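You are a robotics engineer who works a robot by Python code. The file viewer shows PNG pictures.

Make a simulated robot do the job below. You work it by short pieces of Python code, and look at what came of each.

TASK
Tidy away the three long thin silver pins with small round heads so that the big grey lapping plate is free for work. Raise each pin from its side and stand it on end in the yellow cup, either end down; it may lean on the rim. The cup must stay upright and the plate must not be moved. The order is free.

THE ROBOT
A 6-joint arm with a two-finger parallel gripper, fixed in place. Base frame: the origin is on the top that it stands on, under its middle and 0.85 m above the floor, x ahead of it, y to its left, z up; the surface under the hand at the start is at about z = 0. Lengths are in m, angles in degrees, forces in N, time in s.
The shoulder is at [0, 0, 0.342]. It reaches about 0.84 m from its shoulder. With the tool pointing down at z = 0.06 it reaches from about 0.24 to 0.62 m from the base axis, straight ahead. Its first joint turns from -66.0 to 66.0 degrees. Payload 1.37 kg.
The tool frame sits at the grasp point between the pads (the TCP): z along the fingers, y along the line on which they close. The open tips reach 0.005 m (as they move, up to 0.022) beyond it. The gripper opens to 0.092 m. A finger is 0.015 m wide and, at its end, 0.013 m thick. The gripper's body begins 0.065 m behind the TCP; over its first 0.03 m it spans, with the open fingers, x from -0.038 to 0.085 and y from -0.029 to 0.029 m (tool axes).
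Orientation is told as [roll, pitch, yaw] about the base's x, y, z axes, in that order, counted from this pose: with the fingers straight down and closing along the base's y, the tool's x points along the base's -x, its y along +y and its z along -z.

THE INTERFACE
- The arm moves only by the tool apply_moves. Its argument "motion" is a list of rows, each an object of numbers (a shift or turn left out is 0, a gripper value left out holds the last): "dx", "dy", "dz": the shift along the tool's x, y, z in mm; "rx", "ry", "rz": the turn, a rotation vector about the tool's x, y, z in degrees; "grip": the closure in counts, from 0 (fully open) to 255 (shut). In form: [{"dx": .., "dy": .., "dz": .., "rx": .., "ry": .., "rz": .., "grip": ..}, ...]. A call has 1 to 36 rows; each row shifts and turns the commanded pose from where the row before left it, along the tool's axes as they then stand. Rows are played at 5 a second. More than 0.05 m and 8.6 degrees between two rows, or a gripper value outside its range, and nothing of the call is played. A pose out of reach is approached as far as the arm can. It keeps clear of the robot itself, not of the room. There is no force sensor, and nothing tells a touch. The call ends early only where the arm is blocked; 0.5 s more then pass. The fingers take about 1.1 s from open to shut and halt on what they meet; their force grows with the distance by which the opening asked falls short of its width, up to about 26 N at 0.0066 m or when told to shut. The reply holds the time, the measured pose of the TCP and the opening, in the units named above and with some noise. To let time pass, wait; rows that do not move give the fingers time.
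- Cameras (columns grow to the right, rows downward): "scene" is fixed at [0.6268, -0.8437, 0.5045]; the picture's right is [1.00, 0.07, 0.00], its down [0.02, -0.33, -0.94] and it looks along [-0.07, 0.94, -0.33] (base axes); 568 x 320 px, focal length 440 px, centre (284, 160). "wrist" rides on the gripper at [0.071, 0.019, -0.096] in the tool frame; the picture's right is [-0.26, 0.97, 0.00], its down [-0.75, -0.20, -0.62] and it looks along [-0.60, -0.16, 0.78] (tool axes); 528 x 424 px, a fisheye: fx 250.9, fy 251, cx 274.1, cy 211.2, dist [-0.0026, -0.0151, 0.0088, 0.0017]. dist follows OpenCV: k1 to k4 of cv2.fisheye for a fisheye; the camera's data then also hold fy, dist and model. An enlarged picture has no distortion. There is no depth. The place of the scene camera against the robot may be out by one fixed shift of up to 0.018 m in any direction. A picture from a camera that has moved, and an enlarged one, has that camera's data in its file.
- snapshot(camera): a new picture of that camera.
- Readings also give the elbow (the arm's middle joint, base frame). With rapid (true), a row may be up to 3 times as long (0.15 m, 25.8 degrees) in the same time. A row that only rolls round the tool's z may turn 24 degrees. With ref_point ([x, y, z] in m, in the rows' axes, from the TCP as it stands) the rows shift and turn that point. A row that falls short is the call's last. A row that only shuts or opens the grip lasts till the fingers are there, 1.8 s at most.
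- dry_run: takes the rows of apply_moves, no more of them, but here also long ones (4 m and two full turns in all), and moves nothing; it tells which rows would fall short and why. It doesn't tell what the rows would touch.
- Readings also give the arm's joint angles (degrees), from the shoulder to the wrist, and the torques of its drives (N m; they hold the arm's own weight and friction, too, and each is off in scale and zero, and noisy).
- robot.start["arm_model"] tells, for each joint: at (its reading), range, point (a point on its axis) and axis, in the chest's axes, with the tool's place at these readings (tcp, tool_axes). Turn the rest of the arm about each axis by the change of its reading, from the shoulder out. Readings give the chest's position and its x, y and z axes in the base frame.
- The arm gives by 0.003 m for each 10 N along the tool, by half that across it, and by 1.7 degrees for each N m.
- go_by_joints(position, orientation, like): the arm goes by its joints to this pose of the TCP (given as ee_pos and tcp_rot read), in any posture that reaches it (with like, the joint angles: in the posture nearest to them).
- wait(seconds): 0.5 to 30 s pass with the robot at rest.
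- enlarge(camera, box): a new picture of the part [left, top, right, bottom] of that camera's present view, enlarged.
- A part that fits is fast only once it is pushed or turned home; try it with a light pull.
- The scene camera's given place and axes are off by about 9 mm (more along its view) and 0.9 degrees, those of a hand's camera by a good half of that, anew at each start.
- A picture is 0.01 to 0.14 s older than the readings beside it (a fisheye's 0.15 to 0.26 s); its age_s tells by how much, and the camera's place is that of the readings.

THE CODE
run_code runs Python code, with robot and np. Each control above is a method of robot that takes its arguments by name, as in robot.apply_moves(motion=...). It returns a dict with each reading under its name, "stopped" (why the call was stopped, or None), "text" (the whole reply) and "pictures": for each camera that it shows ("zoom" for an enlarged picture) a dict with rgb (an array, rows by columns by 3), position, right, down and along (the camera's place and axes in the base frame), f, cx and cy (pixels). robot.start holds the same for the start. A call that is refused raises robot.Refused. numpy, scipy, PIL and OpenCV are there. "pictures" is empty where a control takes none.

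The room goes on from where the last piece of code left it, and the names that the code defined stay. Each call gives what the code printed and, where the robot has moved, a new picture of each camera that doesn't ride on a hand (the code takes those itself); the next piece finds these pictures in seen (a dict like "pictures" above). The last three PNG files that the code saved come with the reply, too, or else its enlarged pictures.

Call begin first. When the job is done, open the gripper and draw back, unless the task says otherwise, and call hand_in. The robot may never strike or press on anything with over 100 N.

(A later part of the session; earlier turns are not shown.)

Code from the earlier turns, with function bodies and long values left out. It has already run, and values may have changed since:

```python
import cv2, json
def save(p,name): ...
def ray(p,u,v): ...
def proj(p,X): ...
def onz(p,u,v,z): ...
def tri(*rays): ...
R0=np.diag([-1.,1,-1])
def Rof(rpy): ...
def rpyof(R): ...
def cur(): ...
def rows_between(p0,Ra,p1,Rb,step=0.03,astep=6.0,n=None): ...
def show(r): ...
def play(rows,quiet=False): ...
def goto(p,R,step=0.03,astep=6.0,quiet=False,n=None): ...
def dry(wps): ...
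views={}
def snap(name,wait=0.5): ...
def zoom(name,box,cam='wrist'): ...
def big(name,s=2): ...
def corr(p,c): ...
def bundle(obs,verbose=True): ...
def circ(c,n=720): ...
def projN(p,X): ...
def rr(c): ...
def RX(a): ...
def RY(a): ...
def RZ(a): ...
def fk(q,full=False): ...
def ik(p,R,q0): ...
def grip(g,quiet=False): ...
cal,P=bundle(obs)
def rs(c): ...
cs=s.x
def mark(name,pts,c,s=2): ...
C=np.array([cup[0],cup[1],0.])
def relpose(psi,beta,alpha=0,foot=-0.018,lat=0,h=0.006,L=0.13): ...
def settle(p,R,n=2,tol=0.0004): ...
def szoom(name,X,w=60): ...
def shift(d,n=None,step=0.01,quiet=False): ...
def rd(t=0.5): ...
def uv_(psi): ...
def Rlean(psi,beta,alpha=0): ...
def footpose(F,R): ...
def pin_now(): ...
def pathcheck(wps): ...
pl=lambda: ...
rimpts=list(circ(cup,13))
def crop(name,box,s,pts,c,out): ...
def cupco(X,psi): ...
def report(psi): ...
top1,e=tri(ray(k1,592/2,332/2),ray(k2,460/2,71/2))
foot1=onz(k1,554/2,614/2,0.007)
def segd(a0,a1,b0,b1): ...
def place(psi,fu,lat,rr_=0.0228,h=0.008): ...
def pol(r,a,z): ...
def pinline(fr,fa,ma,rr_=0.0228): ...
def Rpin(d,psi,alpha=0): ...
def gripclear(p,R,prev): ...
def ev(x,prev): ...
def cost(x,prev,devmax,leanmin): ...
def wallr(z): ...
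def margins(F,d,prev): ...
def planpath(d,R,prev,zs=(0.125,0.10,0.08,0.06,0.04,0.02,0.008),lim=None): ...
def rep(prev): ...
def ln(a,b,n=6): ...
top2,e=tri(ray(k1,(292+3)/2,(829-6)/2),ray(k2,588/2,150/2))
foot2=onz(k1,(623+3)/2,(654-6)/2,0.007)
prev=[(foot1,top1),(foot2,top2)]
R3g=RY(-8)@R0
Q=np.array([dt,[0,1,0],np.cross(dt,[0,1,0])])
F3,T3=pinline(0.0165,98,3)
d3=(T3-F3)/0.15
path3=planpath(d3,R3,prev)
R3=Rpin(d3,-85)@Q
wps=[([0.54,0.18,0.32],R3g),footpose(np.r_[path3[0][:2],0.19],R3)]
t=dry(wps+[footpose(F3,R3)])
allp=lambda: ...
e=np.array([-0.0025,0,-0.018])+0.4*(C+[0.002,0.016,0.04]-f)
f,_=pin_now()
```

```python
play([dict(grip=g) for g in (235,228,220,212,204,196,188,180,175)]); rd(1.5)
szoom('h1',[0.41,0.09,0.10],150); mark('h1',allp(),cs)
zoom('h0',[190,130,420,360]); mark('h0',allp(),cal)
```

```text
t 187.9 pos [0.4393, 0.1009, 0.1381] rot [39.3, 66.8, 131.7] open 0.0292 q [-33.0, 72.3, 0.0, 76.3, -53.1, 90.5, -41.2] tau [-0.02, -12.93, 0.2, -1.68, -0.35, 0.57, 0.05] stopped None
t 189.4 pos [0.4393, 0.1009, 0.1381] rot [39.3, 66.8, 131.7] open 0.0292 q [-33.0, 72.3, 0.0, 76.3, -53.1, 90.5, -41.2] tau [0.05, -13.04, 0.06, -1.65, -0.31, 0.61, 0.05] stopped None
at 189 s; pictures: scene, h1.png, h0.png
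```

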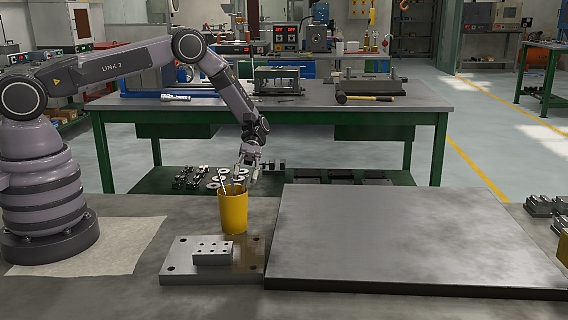

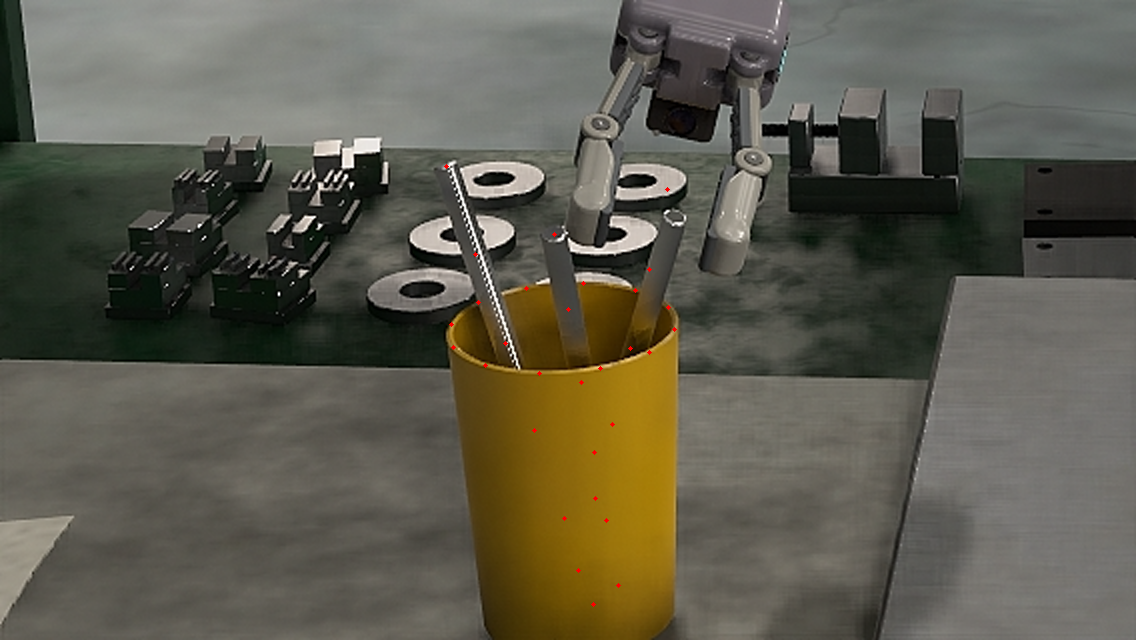

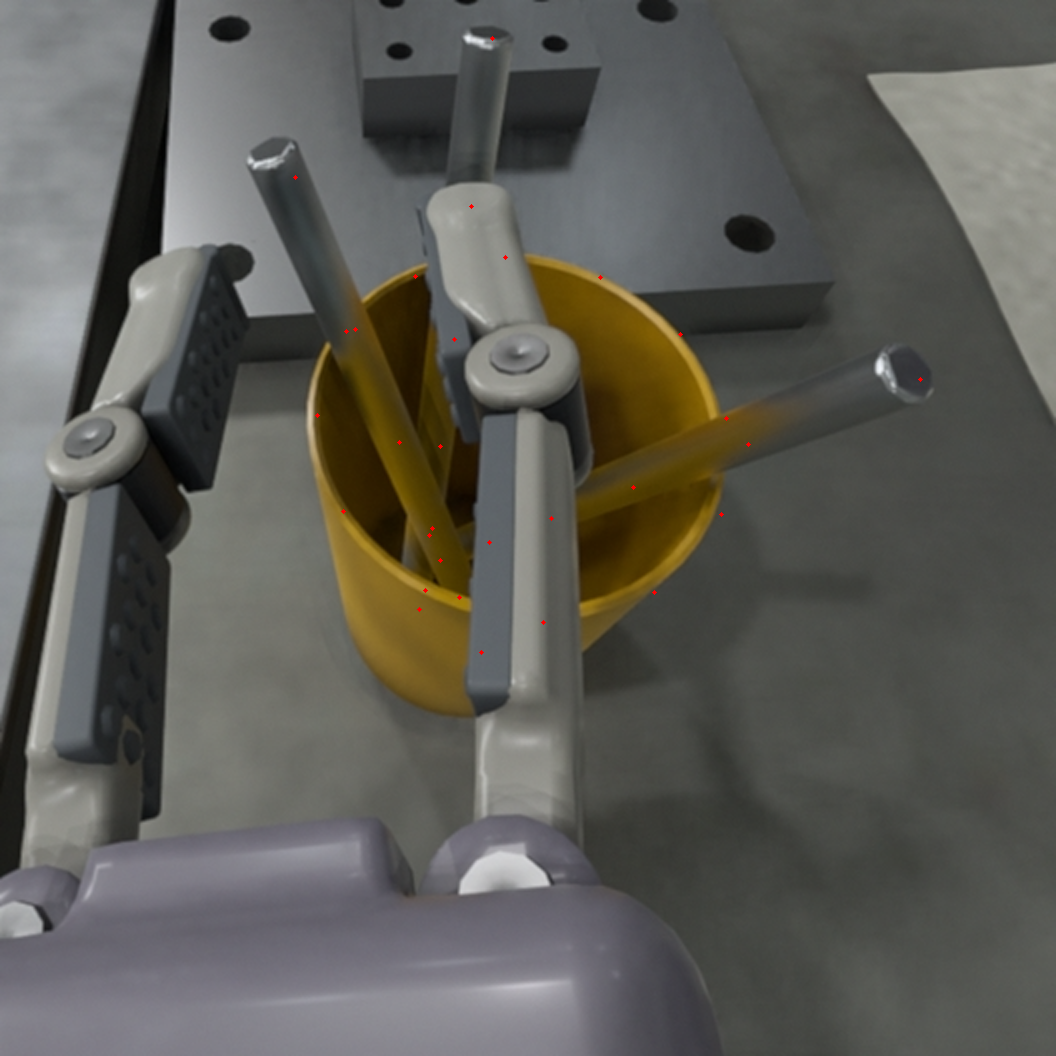

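```python
p,R=cur()
goto(p+R@np.array([0.04,0,-0.015]),R,step=0.006)
goto(cur()[0]+[0,0,0.07],R,step=0.015); rd()
w=[([0.46,0.09,0.25],R0)]
t=dry(w); print(t); assert 'every row' in t
goto(*w[0],step=0.02,astep=5); grip(0); rd()
szoom('k3',[0.40,0.09,0.08],130)
rd(10)
c=proj(corr(snap('k1f'),cal),C+[0,0,0.09]); print(c)
zoom('k1',[c[0]-70,max(0,c[1]-70),c[0]+70,max(0,c[1]-70)+140]); mark('k1',rimpts,cal)
szoom('k2',[0.40,0.09,0.08],130); mark('k2',rimpts,cs)
zoom('zend',[200,165,400,285],'scene'); mark('zend',[P[k] for k in ('PF','PN','H1','H2')]+rimpts,cs)
a=cv2.GaussianBlur(views['k3']['rgb'].astype(float),(5,5),0); b=cv2.GaussianBlur(views['k2']['rgb'].astype(float),(5,5),0); print('change over 10 s',np.abs(a-b).max())
```

```text
t 191.3 pos [0.4513, 0.1046, 0.1794] rot [39.2, 66.8, 131.7] open 0.0292 q [-32.7, 68.0, 0.0, 75.7, -53.5, 93.2, -45.1] tau [-0.2, -13.04, 0.07, -2.03, -0.35, 0.61, 0.02] stopped None
t 192.8 pos [0.4506, 0.1017, 0.2505] rot [39.2, 66.8, 131.7] open 0.0292 q [-32.5, 59.2, 0.0, 79.0, -54.0, 96.4, -49.7] tau [0.28, -12.71, -0.01, -1.75, -0.46, 0.59, 0.04] stopped None
t 193.3 pos [0.4506, 0.1016, 0.2504] rot [39.2, 66.8, 131.6] open 0.0292 q [-32.5, 59.2, 0.0, 79.0, -54.0, 96.5, -49.7] tau [-0.07, -12.23, -0.04, -2.09, -0.39, 0.52, 0.07] stopped None
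every row is in reach
t 198.6 pos [0.4601, 0.0918, 0.2498] rot [-0.1, 0.4, 0.0] open 0.0292 q [-11.4, 37.1, 0.0, 94.8, -0.2, 48.5, 11.6] tau [0.15, -11.09, 0.0, -2.47, 0.05, -0.03, 0.02] stopped None
t 199.8 pos [0.4595, 0.0933, 0.2489] rot [-0.1, 0.4, 0.0] open 0.0919 q [-11.4, 37.2, 0.0, 94.8, -0.2, 48.3, 11.6] tau [-0.12, -10.63, -0.04, -2.7, -0.02, -0.03, 0.07] stopped None
t 200.3 pos [0.4595, 0.0933, 0.2489] rot [-0.1, 0.4, 0.0] open 0.0919 q [-11.4, 37.1, 0.0, 94.8, -0.2, 48.3, 11.6] tau [-0.07, -10.53, -0.06, -2.52, -0.04, -0.03, 0.06] stopped None
t 210.3 pos [0.4595, 0.0933, 0.2489] rot [-0.1, 0.4, 0.0] open 0.0919 q [-11.4, 37.2, 0.0, 94.8, -0.2, 48.3, 11.6] tau [-0.23, -10.7, -0.03, -2.58, -0.04, -0.02, 0.04] stopped None
[252.1275  66.4994]
change over 10 s 2.1796875
at 211 s; pictures: scene, k1.png, k2.png, zend.png
```

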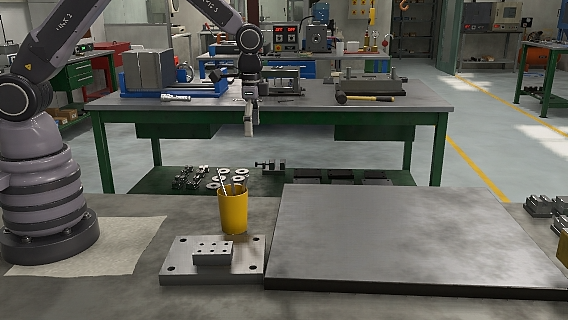

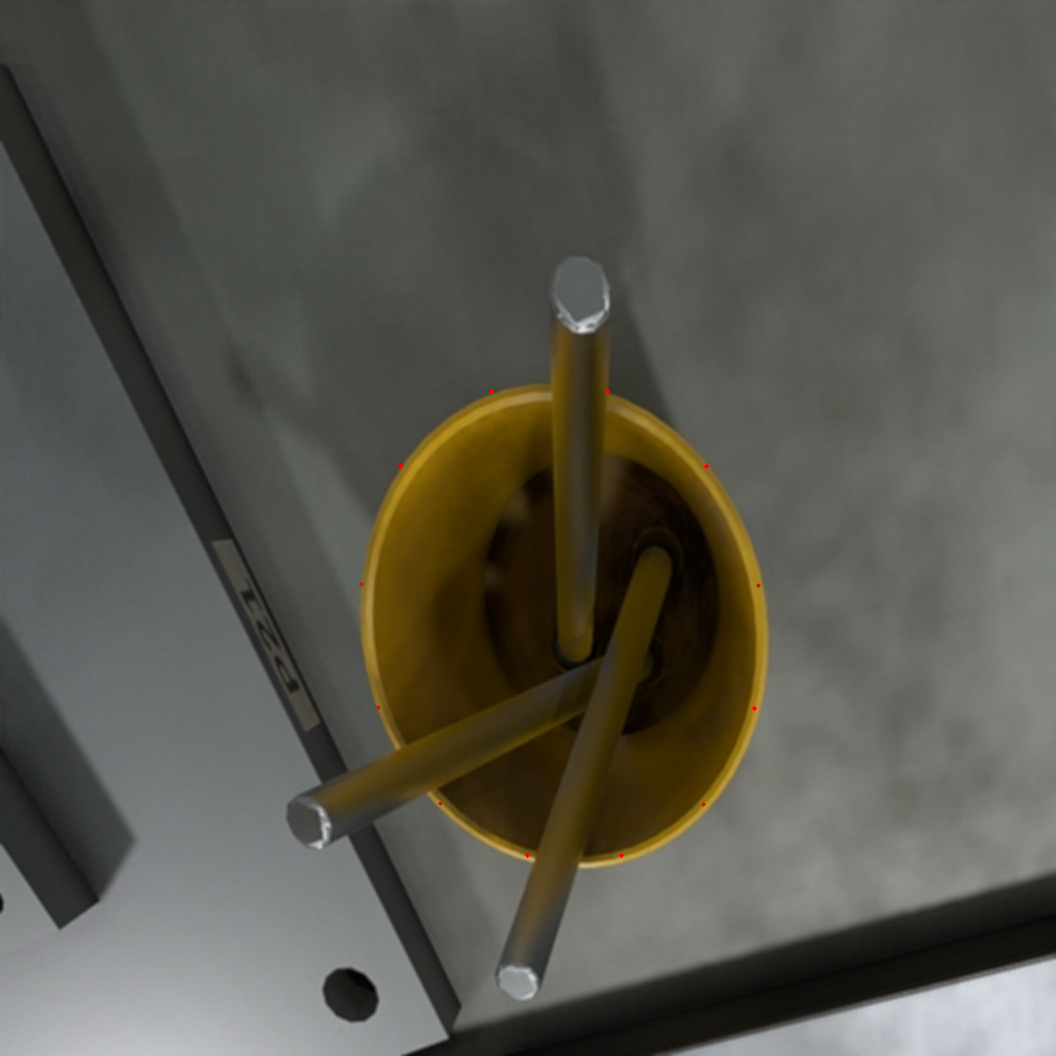

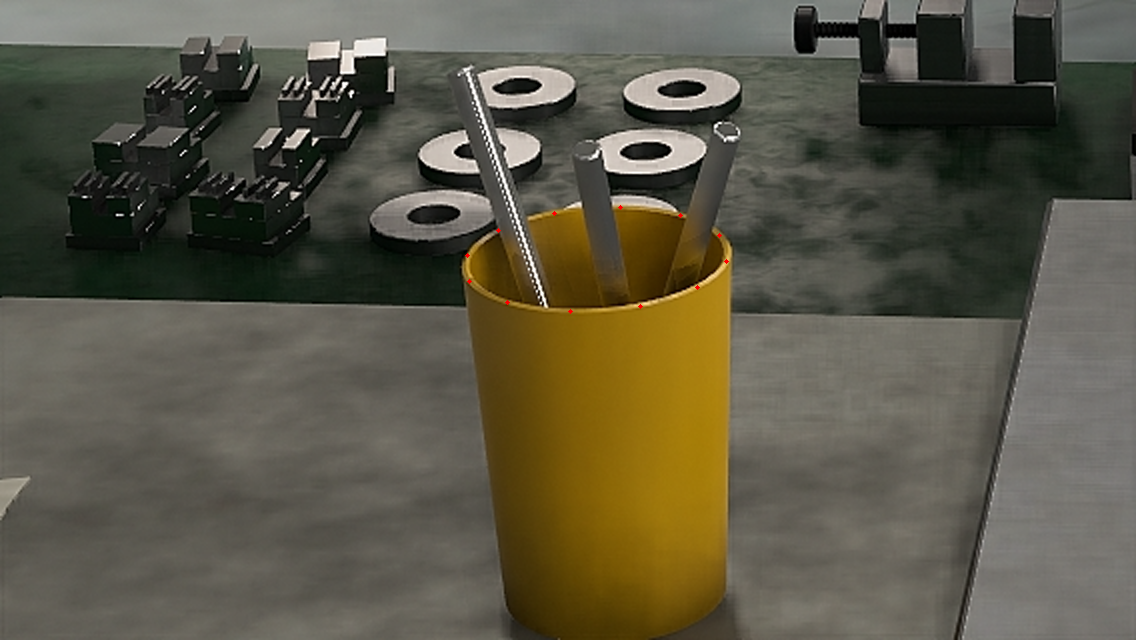

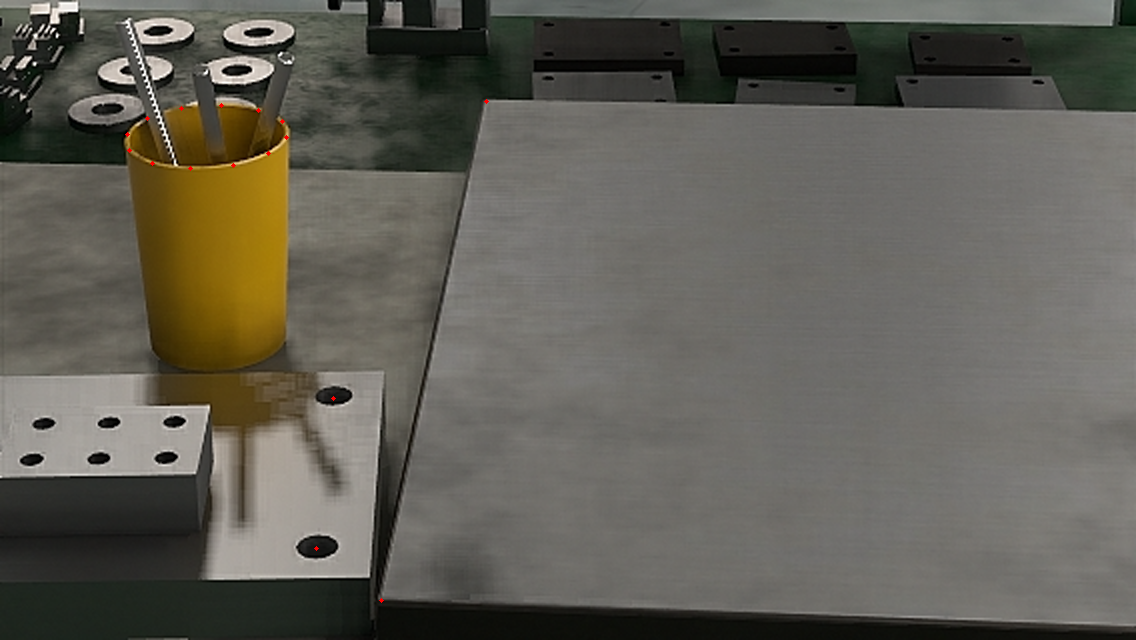

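```python
k1=corr(views['k1'],cal); k2=corr(views['k2'],cs)
top3,e=tri(ray(k1,(518-3)/2,(981-5)/2),ray(k2,727/2,130/2)); foot3=onz(k1,(658-3)/2,(556-5)/2,0.007)
for f,t in ((foot1,top1),(foot2,top2),(foot3,top3)):
    d=t-f; print('top z',round(t[2],4),'lean',round(np.degrees(np.arccos(d[2]/np.linalg.norm(d))),1))
w=[([0.38,0.13,0.40],R0)]; t=dry(w); print(t); assert 'every row' in t
goto(*w[0],step=0.025); rd(1)
```

```text
top z 0.1451 lean 21.0
top z 0.1468 lean 18.0
top z 0.144 lean 22.5
every row is in reach
t 212.7 pos [0.3819, 0.1252, 0.3989] rot [-0.2, -0.4, 0.1] open 0.0919 q [-18.4, 16.2, 0.0, 97.2, -0.4, 66.4, 18.6] tau [0.46, -7.0, -0.17, -2.98, 0.01, -0.04, 0.02] stopped None
t 213.7 pos [0.3819, 0.1252, 0.399] rot [-0.1, -0.4, -0.1] open 0.0919 q [-18.4, 16.2, 0.0, 97.1, -0.3, 66.4, 18.6] tau [0.15, -7.52, 0.08, -2.94, -0.03, -0.03, 0.06] stopped None
at 214 s; pictures: scene
```

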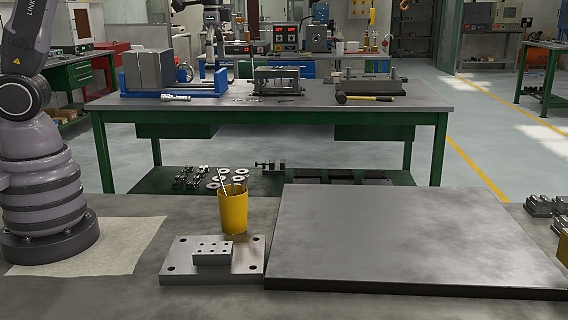

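Request:
hand_in()

```text
Handed in.
```

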